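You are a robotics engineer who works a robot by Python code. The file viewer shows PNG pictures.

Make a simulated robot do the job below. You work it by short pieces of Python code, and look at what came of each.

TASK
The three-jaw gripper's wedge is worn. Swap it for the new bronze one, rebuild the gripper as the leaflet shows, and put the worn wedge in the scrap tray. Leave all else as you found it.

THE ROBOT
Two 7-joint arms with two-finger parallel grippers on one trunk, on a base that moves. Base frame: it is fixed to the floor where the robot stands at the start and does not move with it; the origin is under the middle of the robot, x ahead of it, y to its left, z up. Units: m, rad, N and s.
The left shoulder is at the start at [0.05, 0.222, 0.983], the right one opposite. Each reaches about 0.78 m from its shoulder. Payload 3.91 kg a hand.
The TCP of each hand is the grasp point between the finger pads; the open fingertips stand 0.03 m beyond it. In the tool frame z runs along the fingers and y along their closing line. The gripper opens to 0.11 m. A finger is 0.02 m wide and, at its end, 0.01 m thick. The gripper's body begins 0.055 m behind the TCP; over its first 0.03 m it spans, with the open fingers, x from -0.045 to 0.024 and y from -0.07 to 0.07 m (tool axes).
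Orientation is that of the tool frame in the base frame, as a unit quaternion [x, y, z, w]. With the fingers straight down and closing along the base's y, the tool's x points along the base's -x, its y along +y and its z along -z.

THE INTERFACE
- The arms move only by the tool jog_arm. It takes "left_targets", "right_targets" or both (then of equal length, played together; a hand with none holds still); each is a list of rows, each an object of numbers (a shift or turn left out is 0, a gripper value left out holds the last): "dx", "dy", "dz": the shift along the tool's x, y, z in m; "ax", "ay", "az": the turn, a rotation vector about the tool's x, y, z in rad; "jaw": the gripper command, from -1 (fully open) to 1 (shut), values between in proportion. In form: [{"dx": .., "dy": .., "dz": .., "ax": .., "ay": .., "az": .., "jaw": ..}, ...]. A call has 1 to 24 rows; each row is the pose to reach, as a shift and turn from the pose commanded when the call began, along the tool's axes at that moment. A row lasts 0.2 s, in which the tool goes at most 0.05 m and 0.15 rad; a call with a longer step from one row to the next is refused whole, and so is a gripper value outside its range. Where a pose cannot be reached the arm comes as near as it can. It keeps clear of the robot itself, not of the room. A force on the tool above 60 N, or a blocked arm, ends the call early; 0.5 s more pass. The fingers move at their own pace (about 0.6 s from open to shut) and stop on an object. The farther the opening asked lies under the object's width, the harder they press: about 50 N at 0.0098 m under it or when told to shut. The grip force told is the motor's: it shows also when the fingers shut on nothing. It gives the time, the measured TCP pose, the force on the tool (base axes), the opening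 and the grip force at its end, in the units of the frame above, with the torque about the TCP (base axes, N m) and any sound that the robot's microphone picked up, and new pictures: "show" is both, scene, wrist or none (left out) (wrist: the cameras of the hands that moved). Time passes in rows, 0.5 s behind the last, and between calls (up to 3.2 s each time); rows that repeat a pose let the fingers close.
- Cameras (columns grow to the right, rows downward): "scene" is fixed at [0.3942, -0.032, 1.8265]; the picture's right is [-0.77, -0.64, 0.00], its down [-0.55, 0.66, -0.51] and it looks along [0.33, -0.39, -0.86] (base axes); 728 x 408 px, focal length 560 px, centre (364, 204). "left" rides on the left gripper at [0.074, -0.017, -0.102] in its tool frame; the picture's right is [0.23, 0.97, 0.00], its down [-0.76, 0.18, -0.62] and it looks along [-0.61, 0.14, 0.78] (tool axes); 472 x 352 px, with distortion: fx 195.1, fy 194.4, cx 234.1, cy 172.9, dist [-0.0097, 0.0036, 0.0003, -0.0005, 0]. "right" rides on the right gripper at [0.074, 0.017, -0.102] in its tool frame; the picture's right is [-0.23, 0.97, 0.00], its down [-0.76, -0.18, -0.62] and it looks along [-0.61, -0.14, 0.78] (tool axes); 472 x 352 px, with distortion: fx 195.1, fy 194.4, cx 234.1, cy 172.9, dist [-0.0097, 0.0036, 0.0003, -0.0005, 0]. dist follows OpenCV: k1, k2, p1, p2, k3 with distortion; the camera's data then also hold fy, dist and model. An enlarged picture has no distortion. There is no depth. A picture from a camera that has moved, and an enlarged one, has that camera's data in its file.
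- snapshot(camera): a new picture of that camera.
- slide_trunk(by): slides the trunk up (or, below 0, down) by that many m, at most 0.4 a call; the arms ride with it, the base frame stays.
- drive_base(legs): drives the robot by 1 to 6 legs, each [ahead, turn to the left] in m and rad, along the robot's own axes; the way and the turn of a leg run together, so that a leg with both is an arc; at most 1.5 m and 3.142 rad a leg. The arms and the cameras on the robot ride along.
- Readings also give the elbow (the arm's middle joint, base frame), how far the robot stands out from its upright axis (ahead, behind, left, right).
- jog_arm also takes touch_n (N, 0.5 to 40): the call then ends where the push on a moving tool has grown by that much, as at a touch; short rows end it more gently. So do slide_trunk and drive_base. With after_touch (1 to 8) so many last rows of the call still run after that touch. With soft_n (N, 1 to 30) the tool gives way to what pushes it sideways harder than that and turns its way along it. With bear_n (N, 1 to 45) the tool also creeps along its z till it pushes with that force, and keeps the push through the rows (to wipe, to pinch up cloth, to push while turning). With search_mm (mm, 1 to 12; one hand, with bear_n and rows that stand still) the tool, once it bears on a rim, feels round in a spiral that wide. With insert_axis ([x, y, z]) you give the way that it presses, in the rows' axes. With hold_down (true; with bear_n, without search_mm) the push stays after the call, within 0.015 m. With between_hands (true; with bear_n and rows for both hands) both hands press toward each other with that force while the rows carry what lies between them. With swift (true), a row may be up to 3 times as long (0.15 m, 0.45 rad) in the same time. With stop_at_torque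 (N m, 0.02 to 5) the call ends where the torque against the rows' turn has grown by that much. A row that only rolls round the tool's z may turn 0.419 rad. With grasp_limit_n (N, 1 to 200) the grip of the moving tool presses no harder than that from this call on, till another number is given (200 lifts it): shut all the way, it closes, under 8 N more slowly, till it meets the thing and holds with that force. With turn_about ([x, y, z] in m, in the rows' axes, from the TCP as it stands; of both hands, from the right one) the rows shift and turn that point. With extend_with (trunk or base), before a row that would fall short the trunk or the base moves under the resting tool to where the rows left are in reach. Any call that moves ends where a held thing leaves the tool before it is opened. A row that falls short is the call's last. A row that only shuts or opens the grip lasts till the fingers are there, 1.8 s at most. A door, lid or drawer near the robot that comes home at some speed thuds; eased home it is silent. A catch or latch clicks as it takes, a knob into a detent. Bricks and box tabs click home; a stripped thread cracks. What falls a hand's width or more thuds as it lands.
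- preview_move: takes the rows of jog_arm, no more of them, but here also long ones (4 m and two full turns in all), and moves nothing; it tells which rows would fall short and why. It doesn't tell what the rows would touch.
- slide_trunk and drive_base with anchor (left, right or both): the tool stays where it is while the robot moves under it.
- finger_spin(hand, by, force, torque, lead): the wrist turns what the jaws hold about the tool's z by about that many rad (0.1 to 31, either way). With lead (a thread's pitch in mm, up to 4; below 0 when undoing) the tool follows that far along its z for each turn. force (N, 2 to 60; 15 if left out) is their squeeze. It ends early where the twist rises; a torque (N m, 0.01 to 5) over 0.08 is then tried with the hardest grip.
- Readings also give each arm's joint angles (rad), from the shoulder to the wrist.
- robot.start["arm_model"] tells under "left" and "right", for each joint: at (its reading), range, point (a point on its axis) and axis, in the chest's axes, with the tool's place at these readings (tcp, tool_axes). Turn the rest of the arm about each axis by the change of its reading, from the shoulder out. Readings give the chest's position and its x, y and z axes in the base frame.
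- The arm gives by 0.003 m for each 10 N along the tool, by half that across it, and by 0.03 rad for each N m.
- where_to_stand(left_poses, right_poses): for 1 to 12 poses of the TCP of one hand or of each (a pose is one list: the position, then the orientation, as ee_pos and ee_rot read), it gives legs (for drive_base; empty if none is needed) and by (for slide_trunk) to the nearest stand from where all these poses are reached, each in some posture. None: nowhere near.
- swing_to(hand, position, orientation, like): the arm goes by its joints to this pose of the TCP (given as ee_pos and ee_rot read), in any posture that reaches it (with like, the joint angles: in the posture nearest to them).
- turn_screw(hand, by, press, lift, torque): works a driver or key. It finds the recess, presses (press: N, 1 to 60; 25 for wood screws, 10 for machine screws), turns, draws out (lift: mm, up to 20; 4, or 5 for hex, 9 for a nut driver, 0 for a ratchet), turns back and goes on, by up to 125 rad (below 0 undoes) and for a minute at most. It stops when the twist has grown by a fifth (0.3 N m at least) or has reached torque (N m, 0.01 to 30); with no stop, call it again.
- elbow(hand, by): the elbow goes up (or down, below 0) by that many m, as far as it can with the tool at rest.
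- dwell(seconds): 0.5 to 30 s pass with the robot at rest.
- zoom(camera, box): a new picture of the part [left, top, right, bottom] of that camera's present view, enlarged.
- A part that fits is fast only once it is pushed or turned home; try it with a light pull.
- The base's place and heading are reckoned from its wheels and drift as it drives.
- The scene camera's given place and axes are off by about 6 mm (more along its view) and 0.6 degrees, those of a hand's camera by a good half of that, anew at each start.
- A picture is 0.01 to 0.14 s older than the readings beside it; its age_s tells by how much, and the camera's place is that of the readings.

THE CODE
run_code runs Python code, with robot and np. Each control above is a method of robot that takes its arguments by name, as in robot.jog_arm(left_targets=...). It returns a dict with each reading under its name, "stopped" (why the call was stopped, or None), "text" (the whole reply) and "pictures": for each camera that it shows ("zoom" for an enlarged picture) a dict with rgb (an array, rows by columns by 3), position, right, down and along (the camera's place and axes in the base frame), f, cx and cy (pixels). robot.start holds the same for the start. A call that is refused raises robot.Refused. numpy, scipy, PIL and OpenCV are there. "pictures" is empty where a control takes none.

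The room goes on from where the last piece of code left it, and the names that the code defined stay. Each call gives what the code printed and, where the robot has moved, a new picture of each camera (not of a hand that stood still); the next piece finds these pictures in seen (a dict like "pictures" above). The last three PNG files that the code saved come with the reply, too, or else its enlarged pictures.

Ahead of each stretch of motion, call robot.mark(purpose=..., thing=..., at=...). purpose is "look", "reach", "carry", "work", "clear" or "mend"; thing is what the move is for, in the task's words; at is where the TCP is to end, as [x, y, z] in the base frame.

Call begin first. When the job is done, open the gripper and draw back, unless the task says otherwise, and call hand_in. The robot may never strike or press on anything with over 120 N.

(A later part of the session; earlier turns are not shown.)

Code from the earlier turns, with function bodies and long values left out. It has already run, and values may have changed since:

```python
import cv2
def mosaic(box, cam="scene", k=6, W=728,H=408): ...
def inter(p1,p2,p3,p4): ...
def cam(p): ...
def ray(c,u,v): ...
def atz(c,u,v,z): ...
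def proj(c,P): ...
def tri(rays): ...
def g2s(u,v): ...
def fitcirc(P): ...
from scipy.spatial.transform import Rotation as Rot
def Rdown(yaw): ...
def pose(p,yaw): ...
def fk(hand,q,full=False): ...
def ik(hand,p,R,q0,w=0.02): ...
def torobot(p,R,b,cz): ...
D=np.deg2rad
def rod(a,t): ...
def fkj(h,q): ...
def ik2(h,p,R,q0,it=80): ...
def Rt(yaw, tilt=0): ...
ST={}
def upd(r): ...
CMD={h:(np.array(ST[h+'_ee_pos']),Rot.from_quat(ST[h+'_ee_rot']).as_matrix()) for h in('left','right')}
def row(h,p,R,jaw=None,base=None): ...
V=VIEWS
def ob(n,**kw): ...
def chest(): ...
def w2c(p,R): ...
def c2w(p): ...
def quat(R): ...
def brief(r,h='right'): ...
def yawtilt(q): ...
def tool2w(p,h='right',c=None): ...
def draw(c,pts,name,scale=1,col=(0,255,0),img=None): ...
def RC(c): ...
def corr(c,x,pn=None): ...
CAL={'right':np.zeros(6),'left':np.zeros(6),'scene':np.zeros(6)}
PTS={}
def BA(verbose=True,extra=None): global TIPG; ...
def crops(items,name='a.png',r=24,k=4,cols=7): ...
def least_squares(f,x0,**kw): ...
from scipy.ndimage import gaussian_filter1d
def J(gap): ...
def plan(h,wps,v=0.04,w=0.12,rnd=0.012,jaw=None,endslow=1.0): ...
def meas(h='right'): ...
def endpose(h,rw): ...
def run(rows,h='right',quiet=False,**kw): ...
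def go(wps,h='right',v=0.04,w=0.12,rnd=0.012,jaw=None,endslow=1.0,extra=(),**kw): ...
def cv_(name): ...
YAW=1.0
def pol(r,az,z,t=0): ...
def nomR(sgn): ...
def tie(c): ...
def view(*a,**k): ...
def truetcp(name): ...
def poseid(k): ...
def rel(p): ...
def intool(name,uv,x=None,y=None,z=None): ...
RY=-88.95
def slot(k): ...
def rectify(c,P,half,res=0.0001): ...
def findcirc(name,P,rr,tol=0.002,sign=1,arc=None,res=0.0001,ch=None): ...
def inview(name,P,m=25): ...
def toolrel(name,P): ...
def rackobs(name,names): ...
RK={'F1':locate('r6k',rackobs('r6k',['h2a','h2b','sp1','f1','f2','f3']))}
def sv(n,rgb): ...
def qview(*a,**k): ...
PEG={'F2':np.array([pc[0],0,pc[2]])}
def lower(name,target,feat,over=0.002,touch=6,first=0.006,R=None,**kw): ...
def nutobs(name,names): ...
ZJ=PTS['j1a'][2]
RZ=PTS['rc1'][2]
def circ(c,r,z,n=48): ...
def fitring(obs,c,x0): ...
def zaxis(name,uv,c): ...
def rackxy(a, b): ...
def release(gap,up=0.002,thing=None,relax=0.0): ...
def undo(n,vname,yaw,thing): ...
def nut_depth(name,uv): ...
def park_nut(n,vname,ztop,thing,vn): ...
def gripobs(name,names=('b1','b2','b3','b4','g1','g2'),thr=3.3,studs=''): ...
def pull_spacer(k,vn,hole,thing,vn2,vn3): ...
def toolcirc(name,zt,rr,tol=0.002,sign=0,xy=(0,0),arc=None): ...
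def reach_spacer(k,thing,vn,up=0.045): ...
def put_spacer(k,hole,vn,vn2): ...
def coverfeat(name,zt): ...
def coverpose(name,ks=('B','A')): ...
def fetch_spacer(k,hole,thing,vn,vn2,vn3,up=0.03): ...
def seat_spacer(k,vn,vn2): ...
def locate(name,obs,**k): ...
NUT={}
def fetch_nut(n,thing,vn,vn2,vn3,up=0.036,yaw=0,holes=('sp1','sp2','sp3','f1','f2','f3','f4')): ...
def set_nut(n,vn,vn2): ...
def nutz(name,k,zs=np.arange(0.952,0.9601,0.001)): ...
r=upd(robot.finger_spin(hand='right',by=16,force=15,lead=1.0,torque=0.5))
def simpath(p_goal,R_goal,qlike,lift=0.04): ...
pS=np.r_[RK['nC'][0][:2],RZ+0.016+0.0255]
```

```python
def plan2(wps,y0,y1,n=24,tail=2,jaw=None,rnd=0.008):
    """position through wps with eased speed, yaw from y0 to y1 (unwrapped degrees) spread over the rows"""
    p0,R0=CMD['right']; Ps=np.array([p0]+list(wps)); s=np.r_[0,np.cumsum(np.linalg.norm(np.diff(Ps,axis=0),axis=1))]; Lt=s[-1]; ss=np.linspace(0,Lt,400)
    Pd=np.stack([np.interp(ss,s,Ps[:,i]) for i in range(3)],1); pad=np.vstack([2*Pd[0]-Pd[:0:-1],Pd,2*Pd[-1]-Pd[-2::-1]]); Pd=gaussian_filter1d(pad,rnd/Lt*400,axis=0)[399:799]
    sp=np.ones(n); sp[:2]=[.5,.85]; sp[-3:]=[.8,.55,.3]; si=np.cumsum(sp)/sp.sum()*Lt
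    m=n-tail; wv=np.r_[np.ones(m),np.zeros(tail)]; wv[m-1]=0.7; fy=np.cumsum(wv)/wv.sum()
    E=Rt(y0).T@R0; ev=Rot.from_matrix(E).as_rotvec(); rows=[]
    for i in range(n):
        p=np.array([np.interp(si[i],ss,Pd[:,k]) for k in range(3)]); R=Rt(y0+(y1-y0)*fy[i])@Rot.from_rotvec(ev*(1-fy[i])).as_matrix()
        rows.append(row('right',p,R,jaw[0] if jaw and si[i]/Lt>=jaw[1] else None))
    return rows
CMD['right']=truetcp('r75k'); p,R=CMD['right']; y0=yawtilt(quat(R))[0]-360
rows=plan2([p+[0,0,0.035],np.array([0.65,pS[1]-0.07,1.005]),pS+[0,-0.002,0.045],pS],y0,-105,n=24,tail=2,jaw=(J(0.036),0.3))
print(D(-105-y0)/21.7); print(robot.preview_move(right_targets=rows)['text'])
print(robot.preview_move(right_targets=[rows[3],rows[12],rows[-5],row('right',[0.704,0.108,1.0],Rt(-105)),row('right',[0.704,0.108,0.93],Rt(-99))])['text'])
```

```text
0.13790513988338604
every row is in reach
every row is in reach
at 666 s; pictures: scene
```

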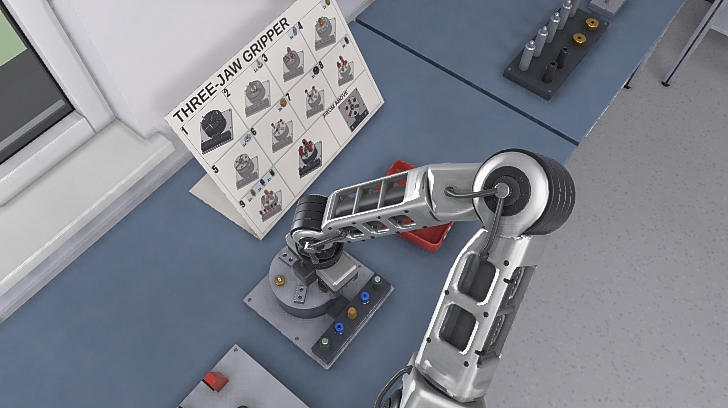

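```python
def grab_nut(n,thing,vn,vn2,vn3,ypick,yaw,holes=('sp1','sp2','sp3','f1','f2','f3','f4')):
    k=n[1]; xy=RK[n][0][:2]
    qview('right',(210,100),(170,98),vn); locate(vn,rackobs(vn,holes))
    p,R=truetcp(vn); CMD['right']=(p,R); zt=p[2]-RZ-0.016
    e=toolrel(vn,np.r_[xy,RZ+0.016])/1e3
    t,rad,sc=toolcirc(vn,zt,(0.0032,0.0034),tol=0.002,xy=e[:2],sign=0); t2,rad2,sc2=toolcirc(vn,zt,(0.0121,0.0127),tol=0.002,xy=e[:2],sign=1)
    print('expected',e,'seen',t,rad,sc,t2,rad2,sc2); assert np.linalg.norm(e[:2])<0.0045
    tt=t if np.linalg.norm(t-t2)<0.0008 else e
    rw=row('right',p+R@np.array([tt[0],tt[1],zt-0.024]),Rt(ypick))
    r=run([dict(rw,jaw=J(0.034)),rw,dict(rw,jaw=1.0),dict(rw,jaw=1.0)]); assert 0.023<r['right_finger_gap']<0.027
    qview('right',(210,100),(170,98),vn2); p,R=locate(vn2,rackobs(vn2,holes))
    zt=p[2]-RZ-0.016
    hov=np.r_[PTS['s'+k][:2],0.9485+0.006+0.016+zt]
    robot.mark(purpose="carry",thing=thing,at=np.r_[hov[:2],0.958+zt].tolist())
    p,R=CMD['right']
    r=go([(p+[0,0,0.045],R),(np.array([0.68,-0.14,1.014]),Rt((ypick+yaw)/2)),(hov+[0,0,0.02],Rt(yaw)),(hov,Rt(yaw))],v=0.036,w=0.135,rnd=0.007,endslow=0.45)
    qview('right',(220,110),(160,105),vn3); locate(vn3,gripobs(vn3))
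    t,rad,sc=toolcirc(vn3,zt,(0.0032,0.0034),tol=0.0015); print('in hand',t,rad,sc,'stud in tool',toolrel(vn3,PTS['s'+k]))
    NUT[n]=t
robot.mark(purpose="reach",thing="the right thumb nut",at=(pS-[0,0,0.0015]).tolist())
r=run(rows)
assert not r['stopped']
grab_nut('nC',"the right thumb nut",'r76k','r77k','r78k',-105,-119)
c=view('right',(238,130),(35,40),'r78g')
```

```text
t 670.9 stop: None | pos [0.6406, -0.0333, 0.9181] yaw/tilt (-104.86, [0.34, 0.12]) F [-0.8, 0.2, 0.1] T [0.0, -0.03, 0.0] gap 0.0354 grip 0.0
   >> right joints allow a turn about the tool's z of: [2.618, -3.316]
   rows 24 meas-cmd mm [0.5 0.  0.9] q [-0.846, 2.409, 0.579, 2.335, -1.463, 0.902, 0.332]
r76k tcp [ 0.6404 -0.0335  0.9179] (-104.91, [0.33, 0.08]) res [[0.0, 0.2], [0.2, 0.0], [-0.3, -0.2], [0.0, -0.1]] true-cmd [ 0.4 -0.2  0.7]
expected [-0.      -0.00052  0.02624] seen [-0.00011 -0.00072  0.02624] 3.32 2.04 [ 0.00042 -0.00061  0.02625] 12.5 2.05
t 672.2 stop: None | pos [0.6395, -0.0344, 0.9146] yaw/tilt (-104.95, [-0.16, 0.02]) F [-0.1, 0.1, 0.0] T [0.03, -0.01, 0.02] gap 0.0247 grip 50.0
   >> right joints allow a turn about the tool's z of: [2.618, -3.316]
   rows 4 meas-cmd mm [-0.2 -1.  -1.1] q [-0.859, 2.41, 0.578, 2.328, -1.459, 0.899, 0.326]
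r77k tcp [ 0.6396 -0.0335  0.915 ] (-104.97, [-0.23, 0.1]) res [[0.2, -0.1], [0.1, 0.1], [-0.4, -0.2], [0.0, 0.1]] true-cmd [-0.1 -0.1 -0.7]
t 675.2 stop: None | pos [0.738, -0.3073, 0.9937] yaw/tilt (-118.82, [-0.12, 0.2]) F [0.7, -0.5, 0.1] T [0.01, 0.0, 0.02] gap 0.0247 grip 49.8
   >> right joints allow a turn about the tool's z of: [3.491, -2.443]
   rows 13 meas-cmd mm [ 1.1 -1.3 -0.1] q [-0.401, 1.347, 0.707, 1.878, -1.682, 1.915, -0.555]
r78k tcp [ 0.7378 -0.3064  0.9938] (-118.94, [-0.18, 0.12]) res [[0.7, 0.2], [0.1, -0.1], [-0.2, 0.1], [-0.7, -0.1]] true-cmd [ 0.9 -0.5  0.1]
in hand [-0.00023 -0.00021  0.02327] 3.3 2.44 stud in tool [-0.06 -0.87 45.35]
at 675 s; pictures: scene, right, r78g.png
```

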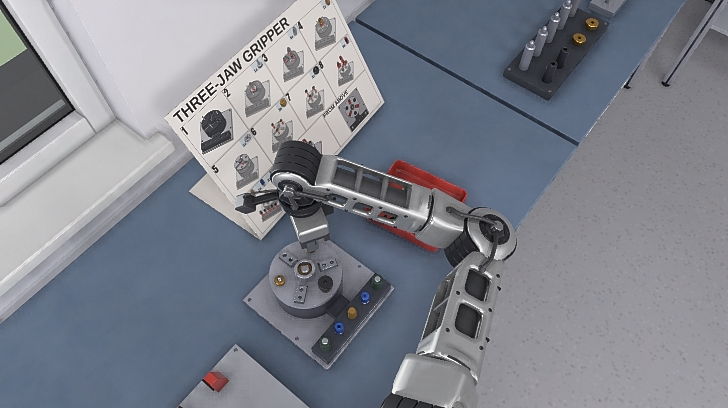

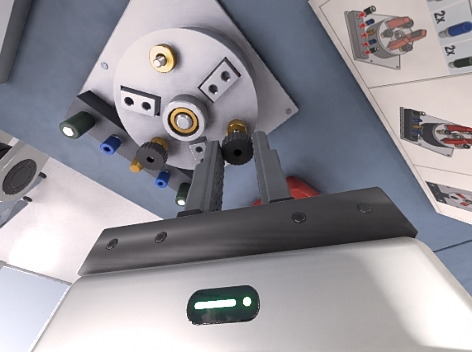

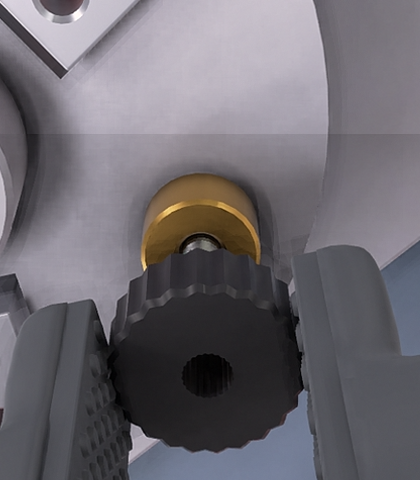

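```python
def set_nut(n,vn,vn2):
    k=n[1]; f=NUT[n]*[1,0.6,1]
    r,pe=lower(vn,np.r_[PTS['s'+k][:2],0.9578],f,first=0.002,touch=8,over=0.004)
    qview('right',(220,110),(160,105),vn2); p,R=locate(vn2,gripobs(vn2))
    t,rad,sc=toolcirc(vn2,NUT[n][2],(0.0032,0.0034),tol=0.0015); print('in hand',t,rad,sc,'nut top',round(p[2]-NUT[n][2],4),'stud in tool',toolrel(vn2,PTS['s'+k]))
    return p[2]-NUT[n][2]
print(ST['right_elbow'])
z=set_nut('nC','r78k','r79k')
c=view('right',(238,135),(30,30),'r79g')
```

```text
[0.49, -0.4235, 1.0871]
shift mm [ -0.6   0.6 -12.8]
t 677.1 stop: stopped in row 6 (right hand): the force on the tool changed by as much as was asked; the commanded pose now lies on the row's line, as far along as the tool got | pos [0.7365, -0.305, 0.9806] yaw/tilt (-118.92, [-0.16, 0.04]) F [2.6, -1.6, 0.2] T [-0.04, 0.0, -0.01] gap 0.0247 grip 49.7
   >> right joints allow a turn about the tool's z of: [3.491, -2.443]
   >> stopped in row 6 (right hand): the force on the tool changed by as much as was asked; the commanded pose now lies on the row's line, as far along as the tool got
   rows 6 meas-cmd mm [-0.6  0.9  3.5] q [-0.433, 1.328, 0.698, 1.888, -1.707, 1.88, -0.557]
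   above seat mm -0.5
r79k tcp [ 0.7371 -0.3062  0.9806] (-118.98, [-0.15, -0.03]) res [[0.2, -0.3], [-0.1, 0.0], [0.1, 0.5]] true-cmd [ 0.6 -1.2  0. ]
in hand [-0.00023 -0.00021  0.02327] 3.3 2.65 nut top 0.9574 stud in tool [ 0.09 -0.26 32.13]
at 677 s; pictures: scene, right, r79g.png
```

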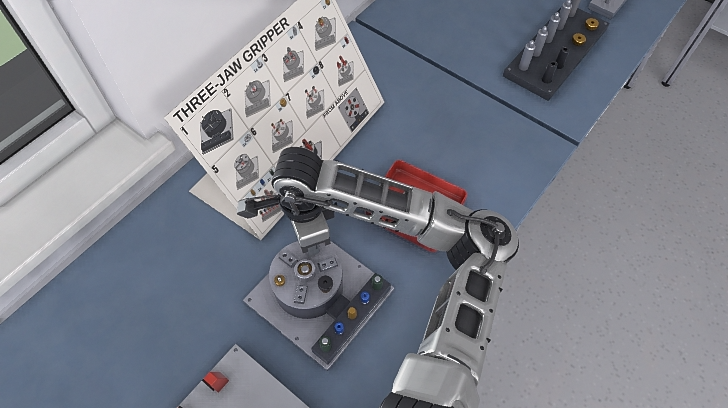

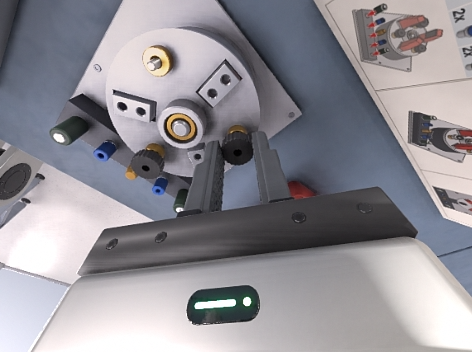

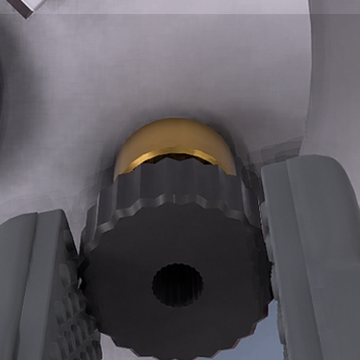

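```python
def screw(k,thing,vn):
    robot.mark(purpose="work",thing=thing,at=np.r_[PTS['s'+k][:2],0.977].tolist())
    for i in range(2):
        r=upd(robot.finger_spin(hand='right',by=31 if i==0 else 16,force=15,lead=1.0,torque=0.5)); brief(r); print(r['right_joint angles'])
        CMD['right']=meas()
        qview('right',(220,110),(160,105),vn[i]); p,R=locate(vn[i],gripobs(vn[i])); z=nutz(vn[i],k); print(z)
        if r['stopped'] or z[0][0]>0.9565: break
screw('C',"the right thumb nut",['r80k','r81k'])
c=view('right',(238,135),(35,35),'r82g')
print('original',nutz('r23k','C'))
```

```text
t 745.7 stop: None | pos [0.7377, -0.3061, 0.9789] yaw/tilt (59.59, [-0.37, 0.18]) F [0.5, 0.1, 0.9] T [0.0, 0.0, 0.0] gap 0.0391 grip 0.1
   >> fingers rolled: 21.991
   >> strokes: 8
[-0.171, 1.22, 0.546, 1.887, -1.81, 2.011, 2.58]
r80k tcp [ 0.737  -0.3064  0.9784] (59.61, [-0.36, 0.13]) res [[-0.0, 0.0], [0.0, -0.1]] true-cmd [-0.7 -0.3 -0.5]
((np.float64(0.9540263723255398), np.float64(0.0002845666264178586)), np.float64(2.42))
t 798.1 stop: it turns too hard, or the strokes slip, at about 0.38 N m | pos [0.7383, -0.3067, 0.979] yaw/tilt (-172.89, [0.1, 0.24]) F [0.0, -0.7, 0.8] T [0.0, -0.03, 0.04] gap 0.0393 grip 0.0
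   >> fingers rolled: 6.51
   >> strokes: 6
   >> stopped: it turns too hard, or the strokes slip, at about 0.38 N m
[-0.257, 1.257, 0.592, 1.888, -1.775, 1.955, 0.361]
r81k tcp [ 0.7375 -0.3063  0.9777] (-172.78, [0.21, 0.28]) res [[0.0, 0.0], [-0.1, 0.1]] true-cmd [-0.8  0.4 -1.3]
((np.float64(0.9535445828515244), np.float64(0.00012740447884198336)), np.float64(3.96))
original ((np.float64(0.9535845398414645), np.float64(3.742240277073157e-05)), np.float64(2.25))
at 798 s; pictures: scene, right, r82g.png
```

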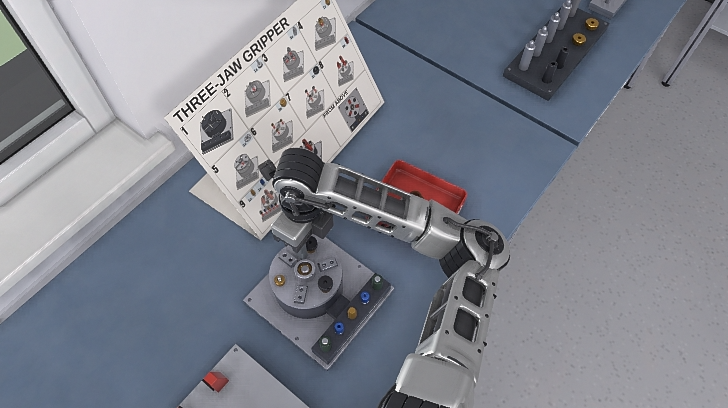

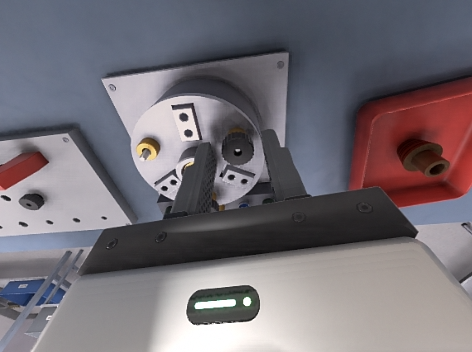

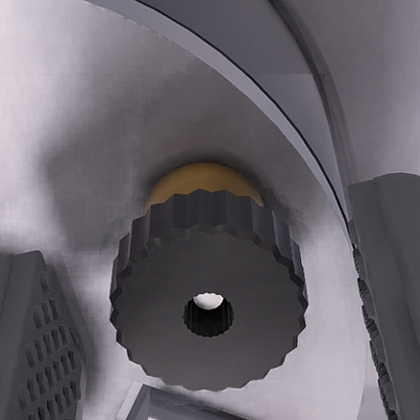

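```python
print(ST['right_elbow'],ST['chest position'])
pS=np.r_[RK['nB'][0][:2],RZ+0.016+0.0255]
qg=simpath(pS+[0,0,0.075],Rt(RY),[1.6,0.85,-1.5,2.25,-1.5,1.6,0.1],lift=0.04)
```

```text
[0.4877, -0.4135, 1.0639] [0.2781, 0.0492, 1.1447]
[-0.25  1.35  0.65  1.86 -1.67  2.    0.39] [ 1.68  0.89 -1.54  2.26 -1.45  1.61  0.13] 1.9229626863835638e-16
0.0 [ 0.74  -0.306  1.019] [ 0.01  0.01 -1.  ] [ 0.5   -0.419  1.089]
0.12 [ 0.742 -0.26   0.999] [ 0.    0.09 -1.  ] [ 0.513 -0.409  1.07 ]
0.25 [ 0.742 -0.205  0.987] [-0.01  0.17 -0.99] [ 0.533 -0.395  1.055]
0.38 [ 0.736 -0.147  0.984] [-0.03  0.23 -0.97] [ 0.559 -0.377  1.049]
0.5 [ 0.724 -0.091  0.987] [-0.05  0.25 -0.97] [ 0.586 -0.357  1.052]
0.62 [ 0.704 -0.044  0.992] [-0.07  0.24 -0.97] [ 0.614 -0.336  1.066]
0.75 [ 0.68  -0.011  0.996] [-0.07  0.19 -0.98] [ 0.637 -0.315  1.091]
0.88 [0.657 0.007 0.996] [-0.04  0.11 -0.99] [ 0.655 -0.297  1.125]
1.0 [0.64  0.006 0.992] [ 0. -0. -1.] [ 0.663 -0.281  1.167]
at 798 s; pictures: none, as the robot has not moved
```

```python
CMD['right']=truetcp('r81k'); p,R=CMD['right']
robot.mark(purpose="clear",thing="the right thumb nut",at=(p+[0,0,0.062]).tolist())
r=go([(p+[0,0,0.03],R),(p+[-0.002,0.012,0.062],Rt(-160))],v=0.025,jaw=(J(0.036),0.5),endslow=2.0)
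robot.mark(purpose="reach",thing="the left thumb nut",at=(pS-[0,0,0.0015]).tolist())
ph=pS+[0,-0.003,0.095]
qg,e,er,ps=ik2('right',*w2c(ph,Rt(RY)),[1.7,0.85,-1.55,2.25,-1.45,1.6,0.1])
r=upd(robot.swing_to(hand='right',position=ph.tolist(),orientation=quat(Rt(RY)),like=qg.tolist())); brief(r); print(r['right_joint angles'],r['right_elbow'])
CMD['right']=(ph,Rt(RY))
r=go([(pS+[0,0,0.04],Rt(RY)),(pS,Rt(RY))],v=0.028,endslow=0.6); print(r['right_elbow'])
grab_nut('nB',"the left thumb nut",'r83k','r84k','r85k',RY,-119); print(ST['right_elbow'])
z=set_nut('nB','r85k','r86k')
c=view('right',(238,135),(30,30),'r86g')
```

```text
t 799.4 stop: None | pos [0.7357, -0.2936, 1.0406] yaw/tilt (-160.3, [0.0, 0.0]) F [-0.8, 0.8, 0.1] T [-0.03, -0.01, -0.02] gap 0.0362 grip 0.0
   >> right joints allow a turn about the tool's z of: [2.618, -3.142]
   rows 4 meas-cmd mm [0.2 0.7 0.9] q [-0.246, 1.41, 0.661, 1.885, -1.6, 2.007, 0.236]
t 803.6 stop: None | pos [0.639, 0.0037, 1.0121] yaw/tilt (-88.95, [0.24, 0.08]) F [0.5, 0.6, -0.1] T [0.0, -0.01, 0.02] gap 0.0362 grip 0.0
[1.721, 0.895, -1.522, 2.262, -1.396, 1.637, 0.127] [0.6634, -0.2822, 1.177]
t 805.1 stop: None | pos [0.6385, 0.0067, 0.9167] yaw/tilt (-88.95, [0.16, 0.16]) F [0.3, -0.5, 0.7] T [-0.02, -0.01, 0.0] gap 0.0362 grip 0.0
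   >> right joints allow a turn about the tool's z of: [2.793, -3.142]
   rows 6 meas-cmd mm [-1.3  0.4 -0.5] q [1.52, 0.883, -1.684, 2.264, -1.696, 1.473, 0.141]
[0.6654, -0.2792, 1.1378]
r83k tcp [0.6388 0.0061 0.9169] (-88.93, [0.2, 0.16]) res [[0.1, -0.0], [-0.3, -0.0], [0.2, 0.0]] true-cmd [-1.  -0.2 -0.3]
expected [0.00013 0.00092 0.02518] seen [0.00041 0.0008  0.02518] 3.32 2.16 [0.00096 0.00089 0.02518] 12.45 1.73
t 806.4 stop: None | pos [0.6397, 0.0077, 0.9155] yaw/tilt (-88.95, [-0.08, -0.08]) F [0.5, 0.4, -0.2] T [-0.02, 0.0, -0.01] gap 0.0239 grip 50.4
   >> right joints allow a turn about the tool's z of: [2.793, -3.142]
   rows 4 meas-cmd mm [ 0.1  1.1 -0.2] q [1.517, 0.876, -1.684, 2.253, -1.693, 1.475, 0.136]
r84k tcp [0.64   0.0072 0.9158] (-88.94, [-0.09, -0.06]) res [[0.0, -0.2], [0.2, 0.3], [-0.4, -0.1], [0.1, 0.1]] true-cmd [0.4 0.7 0.2]
t 809.2 stop: None | pos [0.7372, -0.226, 0.9945] yaw/tilt (-118.92, [-0.31, 0.08]) F [-0.4, 1.1, -1.4] T [0.02, 0.0, 0.0] gap 0.0239 grip 49.9
   >> right joints allow a turn about the tool's z of: [3.142, -2.618]
   rows 12 meas-cmd mm [ 1.8  0.2 -0.2] q [1.604, 1.553, -1.484, 2.0, -1.517, 1.682, -0.274]
r85k tcp [ 0.7373 -0.2256  0.9949] (-118.95, [-0.26, 0.08]) res [[0.4, -0.3], [0.1, -0.1], [-0.1, 0.1], [-0.4, 0.3]] true-cmd [1.9 0.6 0.3]
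in hand [-0.00066 -0.00015  0.02416] 3.3 2.42 stud in tool [-1.43 -1.15 46.43]
[0.5238, -0.4173, 1.1554]
shift mm [ -1.4  -0.1 -13. ]
t 811.2 stop: stopped in row 6 (right hand): the force on the tool changed by as much as was asked; the commanded pose now lies on the row's line, as far along as the tool got | pos [0.735, -0.2242, 0.9816] yaw/tilt (-118.92, [-0.16, 0.04]) F [0.1, 0.8, -0.4] T [-0.01, -0.04, -0.03] gap 0.0239 grip 49.4
   >> right joints allow a turn about the tool's z of: [3.142, -2.618]
   >> stopped in row 6 (right hand): the force on the tool changed by as much as was asked; the commanded pose now lies on the row's line, as far along as the tool got
   rows 6 meas-cmd mm [-0.9  1.5  3.6] q [1.574, 1.562, -1.499, 2.011, -1.536, 1.642, -0.274]
   above seat mm -0.4
r86k tcp [ 0.7358 -0.2259  0.9819] (-118.96, [-0.14, 0.03]) res [[0.4, -0.2], [0.3, 0.0], [-0.2, -0.0], [-0.3, 0.3]] true-cmd [ 0.8 -1.7  0.3]
in hand [-0.00059 -0.00013  0.02416] 3.3 2.47 nut top 0.9577 stud in tool [-0.41 -0.14 33.4 ]
at 811 s; pictures: scene, right, r86g.png
```

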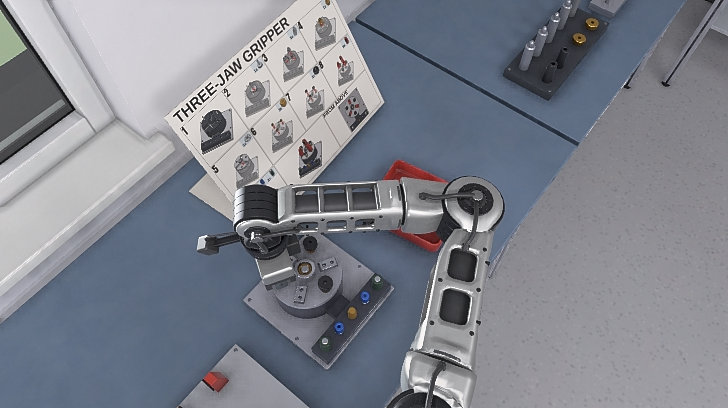

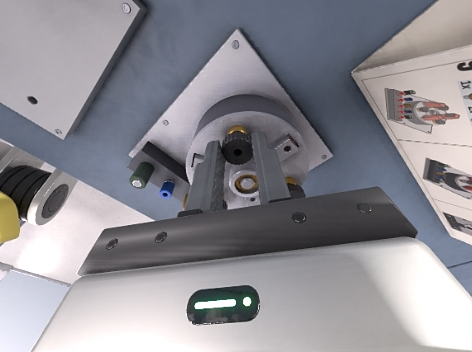

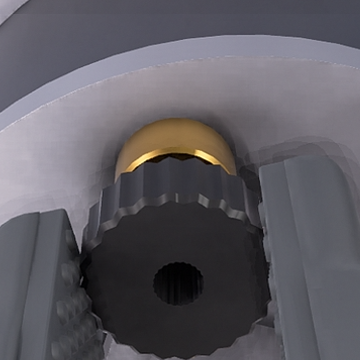

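```python
screw('B',"the left thumb nut",['r87k','r88k'])
c=view('right',(238,135),(35,35),'r89g')
print('original',nutz('r17k','B'),ST['right_elbow'])
```

```text
t 878.6 stop: None | pos [0.7369, -0.226, 0.978] yaw/tilt (80.34, [0.16, 0.88]) F [-1.2, -0.1, -0.3] T [0.0, 0.04, 0.0] gap 0.0389 grip 0.0
   >> fingers rolled: 21.642
   >> strokes: 8
[0.579, 1.574, -0.517, 2.014, -1.532, 1.613, 2.525]
r87k tcp [ 0.7356 -0.2258  0.9783] (80.32, [0.06, 0.83]) res [[0.2, 0.0]] true-cmd [-1.3  0.2  0.3]
((np.float64(0.9539287076094529), np.float64(0.00023140123624753174)), np.float64(2.6))
t 920.7 stop: it turns too hard, or the strokes slip, at about 0.42 N m | pos [0.7357, -0.2274, 0.9793] yaw/tilt (-154.24, [0.12, 0.5]) F [-0.1, 0.2, -0.9] T [-0.04, 0.01, -0.01] gap 0.0386 grip 0.0
   >> fingers rolled: 3.403
   >> strokes: 5
   >> stopped: it turns too hard, or the strokes slip, at about 0.42 N m
[0.483, 1.573, -0.422, 2.016, -1.539, 1.62, 0.337]
r88k tcp [ 0.7354 -0.2267  0.978 ] (-154.28, [0.24, 0.45]) res [[0.2, -0.2], [-0.1, -0.1], [-0.2, 0.2]] true-cmd [-0.3  0.7 -1.3]
((np.float64(0.9540078306984803), np.float64(0.0002304376045066611)), np.float64(2.4))
original ((np.float64(0.9537450349132424), np.float64(1.7828231627097994e-05)), np.float64(1.85)) [0.5186, -0.4144, 1.1487]
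at 921 s; pictures: scene, right, r89g.png
```

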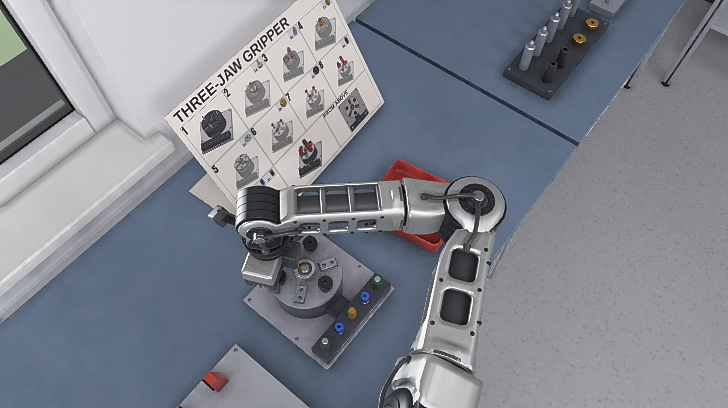

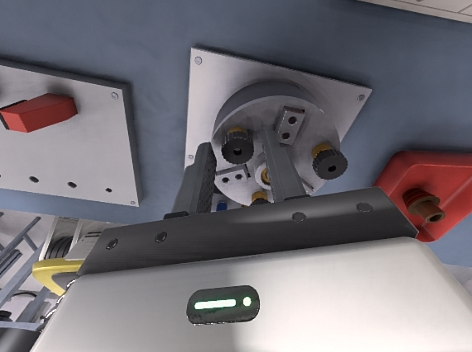

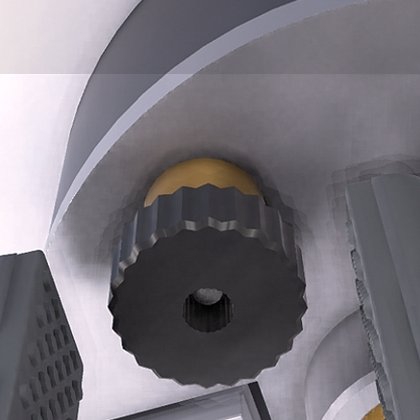

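```python
JAW={'F1':0,'F2':120,'F3':240}
def jawholes(name,F,which=(0.0342,0.0482),verbose=True):
    out=[]
    for rr in which:
        P_=pol(rr,JAW[F],ZJ-0.0009)
        if not inview(name,P_): out.append(None); continue
        uv,Q,rad,sc=findcirc(name,P_,(0.0031,0.0035),tol=0.0015,sign=1)
        a=D(JAW[F]+YAW); d=(Q-P_)[:2]*1e3; out.append((Q,sc))
        if verbose: print(name,F,rr,'radial/tang',round(d[0]*np.cos(a)+d[1]*np.sin(a),2),round(-d[0]*np.sin(a)+d[1]*np.cos(a),2),'r',round(rad*1e3,2),'sc',round(sc,1))
    return out
for vk,Fs in [('r26k',['F1','F2','F3']),('r79k',['F1','F2']),('r68k',['F1','F2','F3']),('r81k',['F1','F3']),('r88k',['F1'])]:
    for F in Fs: jawholes(vk,F)
CMD['right']=truetcp('r88k'); p,R=CMD['right']
pS=RK['F3'][0]+[0,0,0.0005]
robot.mark(purpose="reach",thing="the right red finger",at=pS.tolist())
r=go([(p+[0,0,0.035],Rt(-148)),(np.array([0.715,-0.05,1.005]),Rt(-112)),(pS+[0,-0.004,0.06],Rt(RY)),(pS,Rt(RY))],v=0.036,w=0.135,rnd=0.008,endslow=0.55,jaw=(J(0.032),0.2)); print(r['right_elbow'])
qview('right',(160,110),(130,105),'r90k'); locate('r90k',rackobs('r90k',['sp1','sp2','sp3','f2','f3','f4','f5']))
c=view('right',(238,140),(35,40),'r90g')
```

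```text
r26k F1 0.0342 radial/tang 0.25 -0.15 r 3.18 sc 4.2
r26k F2 0.0342 radial/tang -0.42 -0.6 r 3.5 sc 3.8
r26k F2 0.0482 radial/tang -0.44 -0.49 r 3.48 sc 4.4
r26k F3 0.0342 radial/tang -0.27 0.02 r 3.15 sc 4.6
r26k F3 0.0482 radial/tang -0.26 0.0 r 3.18 sc 4.3
r79k F1 0.0342 radial/tang 0.35 0.22 r 3.15 sc 4.1
r79k F1 0.0482 radial/tang 0.35 0.24 r 3.15 sc 4.1
r79k F2 0.0342 radial/tang -0.09 -0.09 r 3.18 sc 4.5
r79k F2 0.0482 radial/tang -0.09 -0.06 r 3.18 sc 4.8
r68k F1 0.0342 radial/tang 0.26 0.3 r 3.18 sc 4.0
r68k F1 0.0482 radial/tang 0.28 0.3 r 3.18 sc 4.1
r68k F2 0.0342 radial/tang 0.01 -0.03 r 3.18 sc 3.9
r68k F2 0.0482 radial/tang 0.06 -0.33 r 3.45 sc 4.3
r68k F3 0.0342 radial/tang -0.19 -0.22 r 3.18 sc 4.3
r68k F3 0.0482 radial/tang -0.14 -0.22 r 3.18 sc 4.0
r81k F1 0.0342 radial/tang 0.35 0.14 r 3.18 sc 4.1
r81k F1 0.0482 radial/tang 0.33 0.14 r 3.18 sc 4.1
r81k F3 0.0342 radial/tang -0.14 -0.05 r 3.18 sc 4.9
r81k F3 0.0482 radial/tang -0.18 0.01 r 3.18 sc 5.0
r88k F1 0.0342 radial/tang 0.25 0.17 r 3.18 sc 3.7
r88k F1 0.0482 radial/tang 0.28 0.2 r 3.18 sc 4.2
t 923.9 stop: None | pos [0.7026, 0.1072, 0.9317] yaw/tilt (-88.7, [-0.08, -0.41]) F [0.1, -0.2, 0.2] T [0.01, 0.01, 0.05] gap 0.0322 grip 0.0
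   >> right joints allow a turn about the tool's z of: [2.967, -2.967]
   rows 14 meas-cmd mm [-0.8 -0.1  0.4] q [1.368, 0.524, -1.436, 1.798, -1.733, 1.646, 0.005]
[0.6915, -0.1814, 1.1035]
r90k tcp [0.7022 0.1076 0.9306] (-88.7, [-0.05, -0.25]) res [[-0.2, -0.1], [0.0, 0.2], [0.0, -0.4], [0.3, 0.2], [-0.2, -0.1]] true-cmd [-1.2  0.3 -0.7]
at 924 s; pictures: scene, right, r90g.png
```

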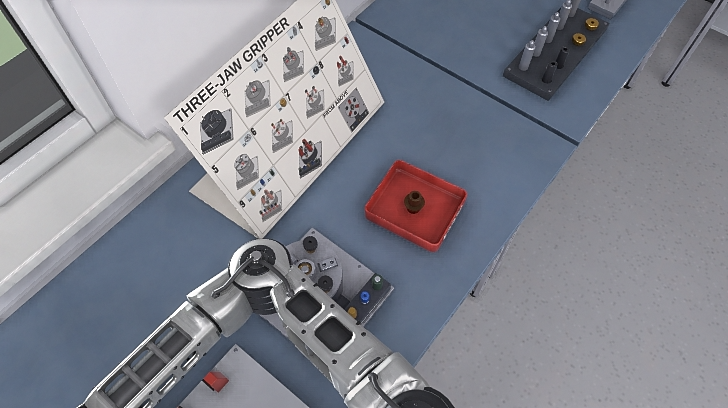

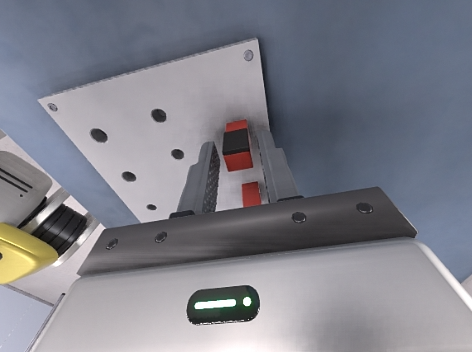

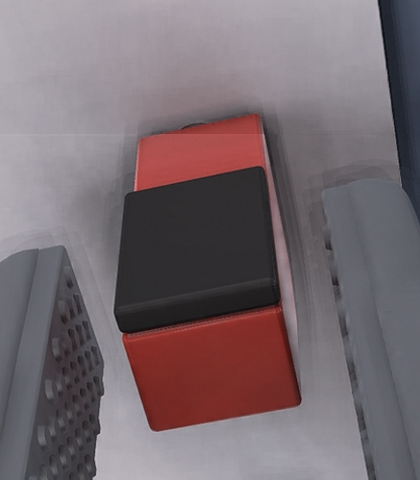

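```python
def redm(c,box):
    # box in base pixels (pinhole); returns redness picture
    x0=c['cx']+(box[0]-234.1)*6; y0=c['cy']+(box[1]-172.9)*6
    M=np.array([[1,0,-x0],[0,1,-y0]],float); im=cv2.warpAffine(c['rgb'],M,(int((box[2]-box[0])*6),int((box[3]-box[1])*6)),flags=cv2.INTER_LINEAR).astype(np.float32)
    return cv2.GaussianBlur(np.clip(((im[...,0]-im[...,1])/(im[...,0]+im[...,1]+20)-0.12)/0.12,0,1),(0,0),1.5)
def redshift(ref,new,box,m=4):
    T=redm(V[ref],box); I=redm(V[new],[box[0]-m,box[1]-m,box[2]+m,box[3]+m]); s=cv2.matchTemplate(I,T,cv2.TM_SQDIFF)
    j,i=np.unravel_index(s.argmin(),s.shape); f=lambda a,b,c:0.5*(a-c)/(a-2*b+c)
    return np.array([i+f(*s[j,i-1:i+2])-6*m,j+f(*s[j-1:j+2,i])-6*m])
def inhand_shift(ref,new,zref,znew,xb):
    """shift (x,y) of the finger's foot in the tool, from the ref view to the new one"""
    d=redshift(ref,new,[218,114,251,127]); c=corr(V[new],CAL['right'])
    uv=proj(c,tool2w([xb,0,zref],c=c))+d; P_=intool(new,uv,z=znew); dt=redshift(ref,new,[218,160,254,181])
    print('   foot px',d.round(1),'top px',dt.round(1)); return P_[:2]-[xb,0]
JO={'F1':(0.0003,0.0002),'F2':(-0.00005,-0.00005),'F3':(-0.00016,-0.00005)}
FY={'F1':1.0,'F2':-59.0,'F3':-119.0}; REF={'F1':'r3g','F2':'r8k','F3':'r13k'}; XB={'F1':0.0123,'F2':0.0125,'F3':0.0123}
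def jawc(F): return pol(0.0412+JO[F][0],JAW[F],ZJ,JO[F][1])
def grab_finger(F,k,thing,vn,vn2,vn3,via,holes):
    p,R=truetcp(vn); CMD['right']=(p,R); pref=toolrel(REF[F],jawc(F))/1e3; print('pegs in tool when taken off',pref)
    e=toolrel(vn,np.r_[slot(k)[:2],RZ])/1e3; print('slot in tool',e); assert np.linalg.norm(e[:2]-pref[:2])<0.004
    rw=row('right',p+R@np.array([e[0]-pref[0],e[1],e[2]-pref[2]]),Rt(RY))
    r=run([dict(rw,jaw=J(0.026)),dict(rw,jaw=1.0),dict(rw,jaw=1.0),dict(rw,jaw=1.0)]); assert 0.016<r['right_finger_gap']<0.019
    qview('right',(180,110),(150,105),vn2); p,R=locate(vn2,rackobs(vn2,holes)); zb=p[2]-RZ
    hov=jawc(F)-Rt(FY[F])@np.array([pref[0],0,zb])+[0,0,0.0085+0.007]
    robot.mark(purpose="carry",thing=thing,at=(hov-[0,0,0.0155]).tolist())
    p,R=CMD['right']
    rows=[row('right',p+[0,0,d],R) for d in(0.006,0.018)]
    keep=CMD['right']; CMD['right']=(p+[0,0,0.018],R)
    rest=plan('right',[(p+[0,0,0.085 if k>1 else 0.05],R)]+via+[(hov+[0,0,0.03],Rt(FY[F])),(hov,Rt(FY[F]))],v=0.038,w=0.135,rnd=0.008,endslow=0.45)
    rest=[endpose('right',x) for x in rest]; CMD['right']=keep
    r=run(rows+[row('right',a,b) for a,b in rest])
    qview('right',(220,110),(160,105),vn3); locate(vn3,gripobs(vn3))
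    sh=inhand_shift(REF[F],vn3,pref[2],zb,XB[F]); PEG[F]=np.array([pref[0]+sh[0],pref[1]+sh[1],zb]); print('pegs now',PEG[F],'holes in tool',toolrel(vn3,jawc(F)))
    jawholes(vn3,F)
grab_finger('F3',3,"the right red finger",'r90k','r91k','r92k',[(np.array([0.70,-0.14,1.035]),Rt(-105))],['sp1','sp2','sp3','f2','f3','f4','f5'])
c=view('right',(238,135),(35,40),'r92g')
```

```text
pegs in tool when taken off [1.220e-03 9.000e-05 5.489e-02]
slot in tool [0.00096 0.00075 0.05491]
t 925.0 stop: None | pos [0.7037, 0.1065, 0.9315] yaw/tilt (-88.7, [-0.0, 0.32]) F [0.7, -0.4, -0.8] T [0.0, -0.04, -0.02] gap 0.0172 grip 50.0
   >> right joints allow a turn about the tool's z of: [3.142, -2.967]
   rows 4 meas-cmd mm [ 0.8 -0.9  0.9] q [1.367, 0.534, -1.431, 1.808, -1.733, 1.637, 0.005]
r91k tcp [0.7021 0.107  0.9314] (-88.72, [0.02, 0.5]) res [[0.0, -0.1], [-0.1, 0.2], [-0.1, 0.2], [0.2, -0.2], [0.2, 0.0], [-0.3, -0.1]] true-cmd [-0.8 -0.4  0.8]
t 928.9 stop: None | pos [0.6935, -0.3055, 1.0061] yaw/tilt (-118.92, [-0.06, 0.1]) F [0.4, 0.7, -0.7] T [-0.04, -0.01, 0.03] gap 0.0172 grip 50.0
   >> right joints allow a turn about the tool's z of: [3.491, -2.443]
   rows 18 meas-cmd mm [ 0.9 -2.   0.8] q [1.421, 1.845, -1.307, 2.046, -1.477, 1.662, -0.513]
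r92k tcp [ 0.6938 -0.3052  1.0048] (-119.01, [-0.14, 0.07]) res [[0.7, 0.2], [-0.1, -0.2], [-0.5, -0.1]] true-cmd [ 1.2 -1.8 -0.5]
   foot px [ 0.8 -1.3] top px [-0.5 -3. ]
pegs now [0.00104147 0.00016753 0.05570135] holes in tool [ 2.22 -1.72 70.71]
r92k F3 0.0342 radial/tang -0.15 -0.34 r 3.18 sc 3.1
r92k F3 0.0482 radial/tang 1.51 0.58 r 3.35 sc 0.7
at 929 s; pictures: scene, right, r92g.png
```

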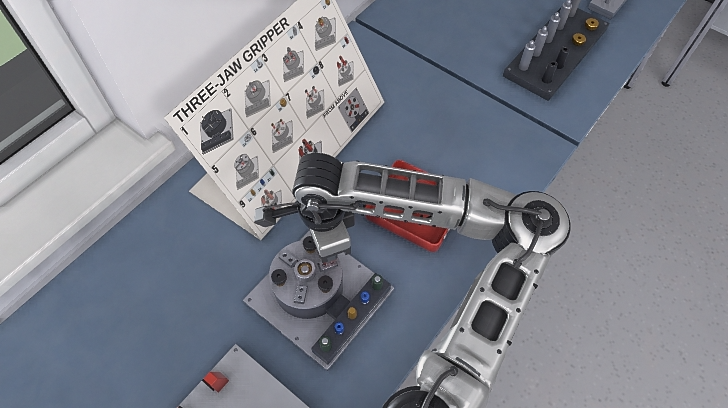

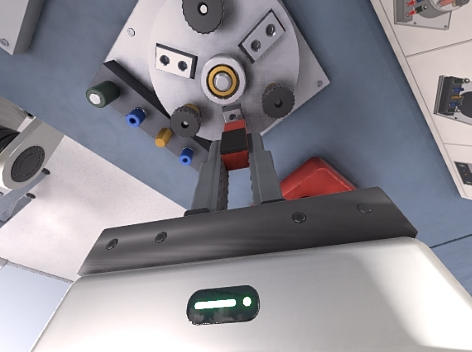

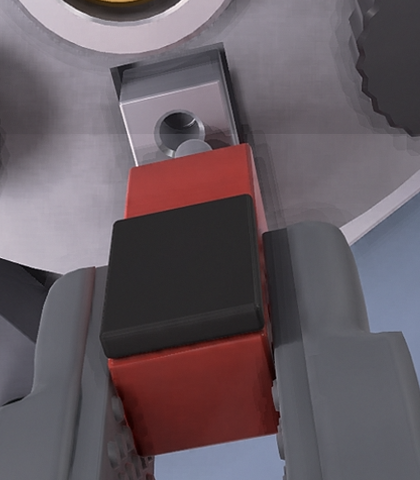

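```python
def holes_in_tool(name,F):
    hs=jawholes(name,F); c=jawc(F).copy(); d=[]
    for h,rr in zip(hs,(0.0342,0.0482)):
        if h is not None and h[1]>2.6: d.append(h[0][:2]-pol(rr+JO[F][0],JAW[F],0,JO[F][1])[:2])
    if d and np.linalg.norm(np.mean(d,0))<0.0007: c[:2]+=np.mean(d,0)*0.7
    return c
def press_finger(F,vn,vn2,vn3):
    p,R=truetcp(vn); CMD['right']=(p,R); Rg=Rt(FY[F])
    pe=holes_in_tool(vn,F)-Rg@PEG[F]
    r=run([row('right',np.r_[pe[:2],z],Rg) for z in ((p[2]+pe[2]+0.011)/2,pe[2]+0.011)])
    qview('right',(220,110),(160,105),vn2); p,R=locate(vn2,gripobs(vn2))
    pe=holes_in_tool(vn2,F)-R@PEG[F]; d=pe-p; print('left over mm',(d*1e3).round(2))
    CMD['right']=(p,R)
    robot.mark(purpose="work",thing=TH[F],at=pe.tolist())
    zs=[p[2]-0.001]+list(np.arange(p[2]-0.003,pe[2]-0.0095,-0.002))
    r=run([row('right',np.r_[pe[:2],z],R) for z in zs],touch_n=22)
    qview('right',(220,110),(160,105),vn3); p,R=locate(vn3,gripobs(vn3))
    sh=inhand_shift(REF[F],vn3,toolrel(REF[F],jawc(F))[2]/1e3,PEG[F][2],XB[F])
    print('above seat mm',round((p[2]-pe[2])*1e3,2),sh); return r,p,R,pe
TH={'F1':"the far red finger",'F2':"the left red finger",'F3':"the right red finger"}
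r,p,R,pe=press_finger('F3','r92k','r93k','r94k')
c=view('right',(238,135),(35,40),'r94g')
```

```text
r92k F3 0.0342 radial/tang -0.15 -0.34 r 3.18 sc 3.1
r92k F3 0.0482 radial/tang 1.51 0.58 r 3.35 sc 0.7
t 929.6 stop: None | pos [0.6919, -0.3029, 1.0012] yaw/tilt (-118.92, [0.18, 0.37]) F [0.2, 0.2, -0.5] T [0.0, -0.01, 0.01] gap 0.0172 grip 50.3
   >> right joints allow a turn about the tool's z of: [3.491, -2.443]
   rows 2 meas-cmd mm [-0.4  0.2  0.4] q [1.417, 1.855, -1.318, 2.065, -1.478, 1.637, -0.506]
r93k tcp [ 0.6915 -0.3026  1.0009] (-119.0, [0.19, 0.39]) res [[0.5, 0.2], [-0.0, 0.0], [-0.5, -0.2]] true-cmd [-0.8  0.5  0. ]
r93k F3 0.0342 radial/tang -0.39 -0.13 r 3.0 sc 2.1
r93k F3 0.0482 radial/tang -1.83 0.82 r 3.6 sc 0.8
left over mm [  0.79  -1.01 -11.05]
t 931.9 stop: None | pos [0.6915, -0.3031, 0.9908] yaw/tilt (-119.07, [0.57, -0.06]) F [1.4, -2.7, 19.9] T [-0.19, 0.14, 0.07] gap 0.0172 grip 49.9
   >> right joints allow a turn about the tool's z of: [3.491, -2.443]
   >> heard: snap
   rows 10 meas-cmd mm [-0.8  0.5  8.9] q [1.395, 1.859, -1.342, 2.066, -1.503, 1.592, -0.508]
r94k tcp [ 0.6917 -0.3032  0.9898] (-119.05, [0.54, -0.03]) res [[0.7, 0.2], [-0.2, -0.3], [-0.5, 0.0]] true-cmd [-0.6  0.4  7.9]
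   foot px [-0.7 -0.3] top px [-0.7 -2.5]
above seat mm -0.08 [-0.00026991 -0.00016282]
at 932 s; pictures: scene, right, r94g.png
```

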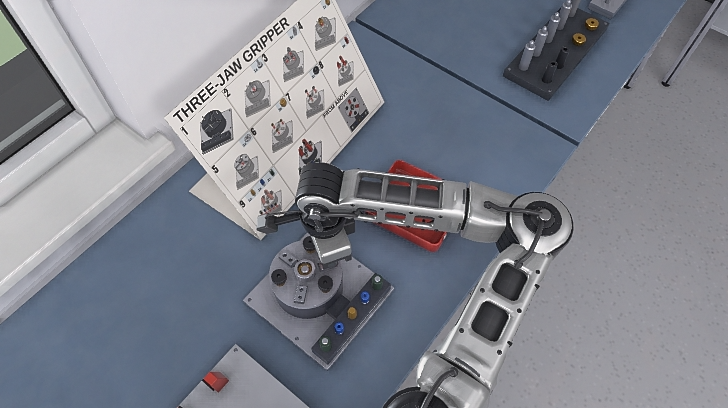

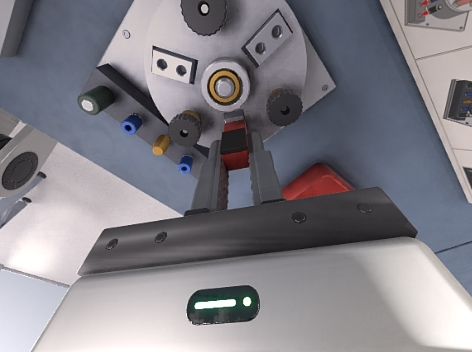

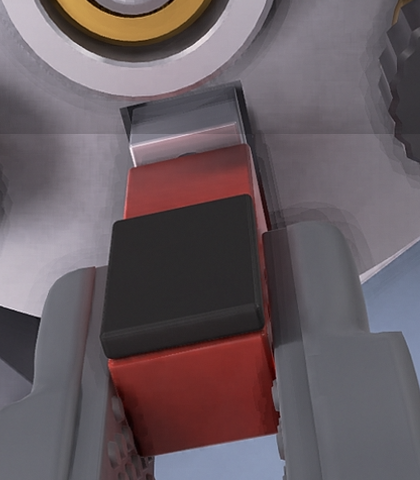

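```python
def let_go_finger(F,ptrue):
    pc,R=CMD['right']; robot.mark(purpose="clear",thing=TH[F],at=(ptrue+[0,0,0.04]).tolist())
    q=np.r_[pc[:2],ptrue[2]-0.0005]
    run([row('right',q,R),row('right',q,R,J(0.032)),row('right',q+[0,0,0.002],R)],quiet=True)
def reach_finger(F,k,vn,holes,via):
    p,R=CMD['right']; pS=np.r_[slot(k)[:2],RZ]-Rt(RY)@(toolrel(REF[F],jawc(F))/1e3*[1,0,1])+[0,0,0.0005]
    robot.mark(purpose="reach",thing=TH[F],at=pS.tolist())
    r=go([(p+[0,0,0.05],R)]+via+[(pS+[0,-0.004,0.06],Rt(RY)),(pS,Rt(RY))],v=0.036,w=0.135,rnd=0.008,endslow=0.55); print(r['right_elbow'])
    qview('right',(160,110),(130,105),vn); locate(vn,rackobs(vn,holes))
let_go_finger('F3',p)
H1=['h2a','h3a','h3b','sp1','sp2','f1','f2','f3']
reach_finger('F1',1,'r95k',H1[1:],[(np.array([0.70,-0.16,1.035]),Rt(-104))])
grab_finger('F1',1,TH['F1'],'r95k','r96k','r97k',[(np.array([0.75,-0.16,1.035]),Rt(-42))],H1[1:])
c=view('right',(238,135),(35,40),'r97g')
```

```text
t 936.2 stop: None | pos [0.7048, -0.0436, 0.9277] yaw/tilt (-89.11, [0.08, -0.24]) F [-0.3, -0.2, -0.1] T [0.03, -0.01, 0.0] gap 0.0318 grip 0.1
   >> right joints allow a turn about the tool's z of: [3.142, -2.793]
   rows 13 meas-cmd mm [-1.1 -0.4 -2.4] q [1.312, 1.042, -1.403, 2.107, -1.712, 1.592, -0.192]
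[0.636, -0.3208, 1.1162]
r95k tcp [ 0.7051 -0.0426  0.9275] (-89.1, [0.11, -0.15]) res [[-0.1, 0.1], [0.1, 0.1], [0.1, 0.0], [-0.1, -0.2]] true-cmd [-0.8  0.6 -2.5]
pegs in tool when taken off [ 1.650e-03 -3.000e-05  5.387e-02]
slot in tool [0.00118 0.00064 0.05183]
t 937.2 stop: None | pos [0.7066, -0.0418, 0.9298] yaw/tilt (-88.7, [-0.08, 0.08]) F [1.1, 0.4, -0.6] T [0.01, 0.01, -0.03] gap 0.0169 grip 50.0
   >> right joints allow a turn about the tool's z of: [3.142, -2.793]
   rows 4 meas-cmd mm [0.9 1.2 0.2] q [1.316, 1.045, -1.4, 2.107, -1.703, 1.593, -0.202]
r96k tcp [ 0.7057 -0.0426  0.9297] (-88.71, [-0.14, 0.07]) res [[-0.0, 0.1], [-0.0, 0.0], [0.0, 0.1], [-0.1, -0.2]] true-cmd [-0.   0.5  0.1]
t 941.2 stop: None | pos [0.7561, -0.2662, 1.0047] yaw/tilt (1.26, [-0.11, -0.34]) F [0.3, 0.4, -0.5] T [0.01, 0.01, -0.01] gap 0.0169 grip 50.2
   >> right joints allow a turn about the tool's z of: [5.411, -0.349]
   rows 18 meas-cmd mm [-0.1 -0.6  1.1] q [1.356, 1.581, -1.222, 1.871, -1.531, 1.702, -2.527]
r97k tcp [ 0.7563 -0.2657  1.0052] (1.16, [-0.18, -0.29]) res [[-0.1, -0.2], [0.1, 0.3]] true-cmd [ 0.  -0.1  1.5]
   foot px [ 5.4 12.4] top px [ 1.2 17.9]
pegs now [-0.00040357  0.00028157  0.0539902 ] holes in tool [ 1.46  0.5  71.02]
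r97k F1 0.0342 radial/tang 0.23 0.32 r 3.18 sc 3.1
r97k F1 0.0482 radial/tang 1.14 -0.69 r 3.32 sc 0.4
at 941 s; pictures: scene, right, r97g.png
```

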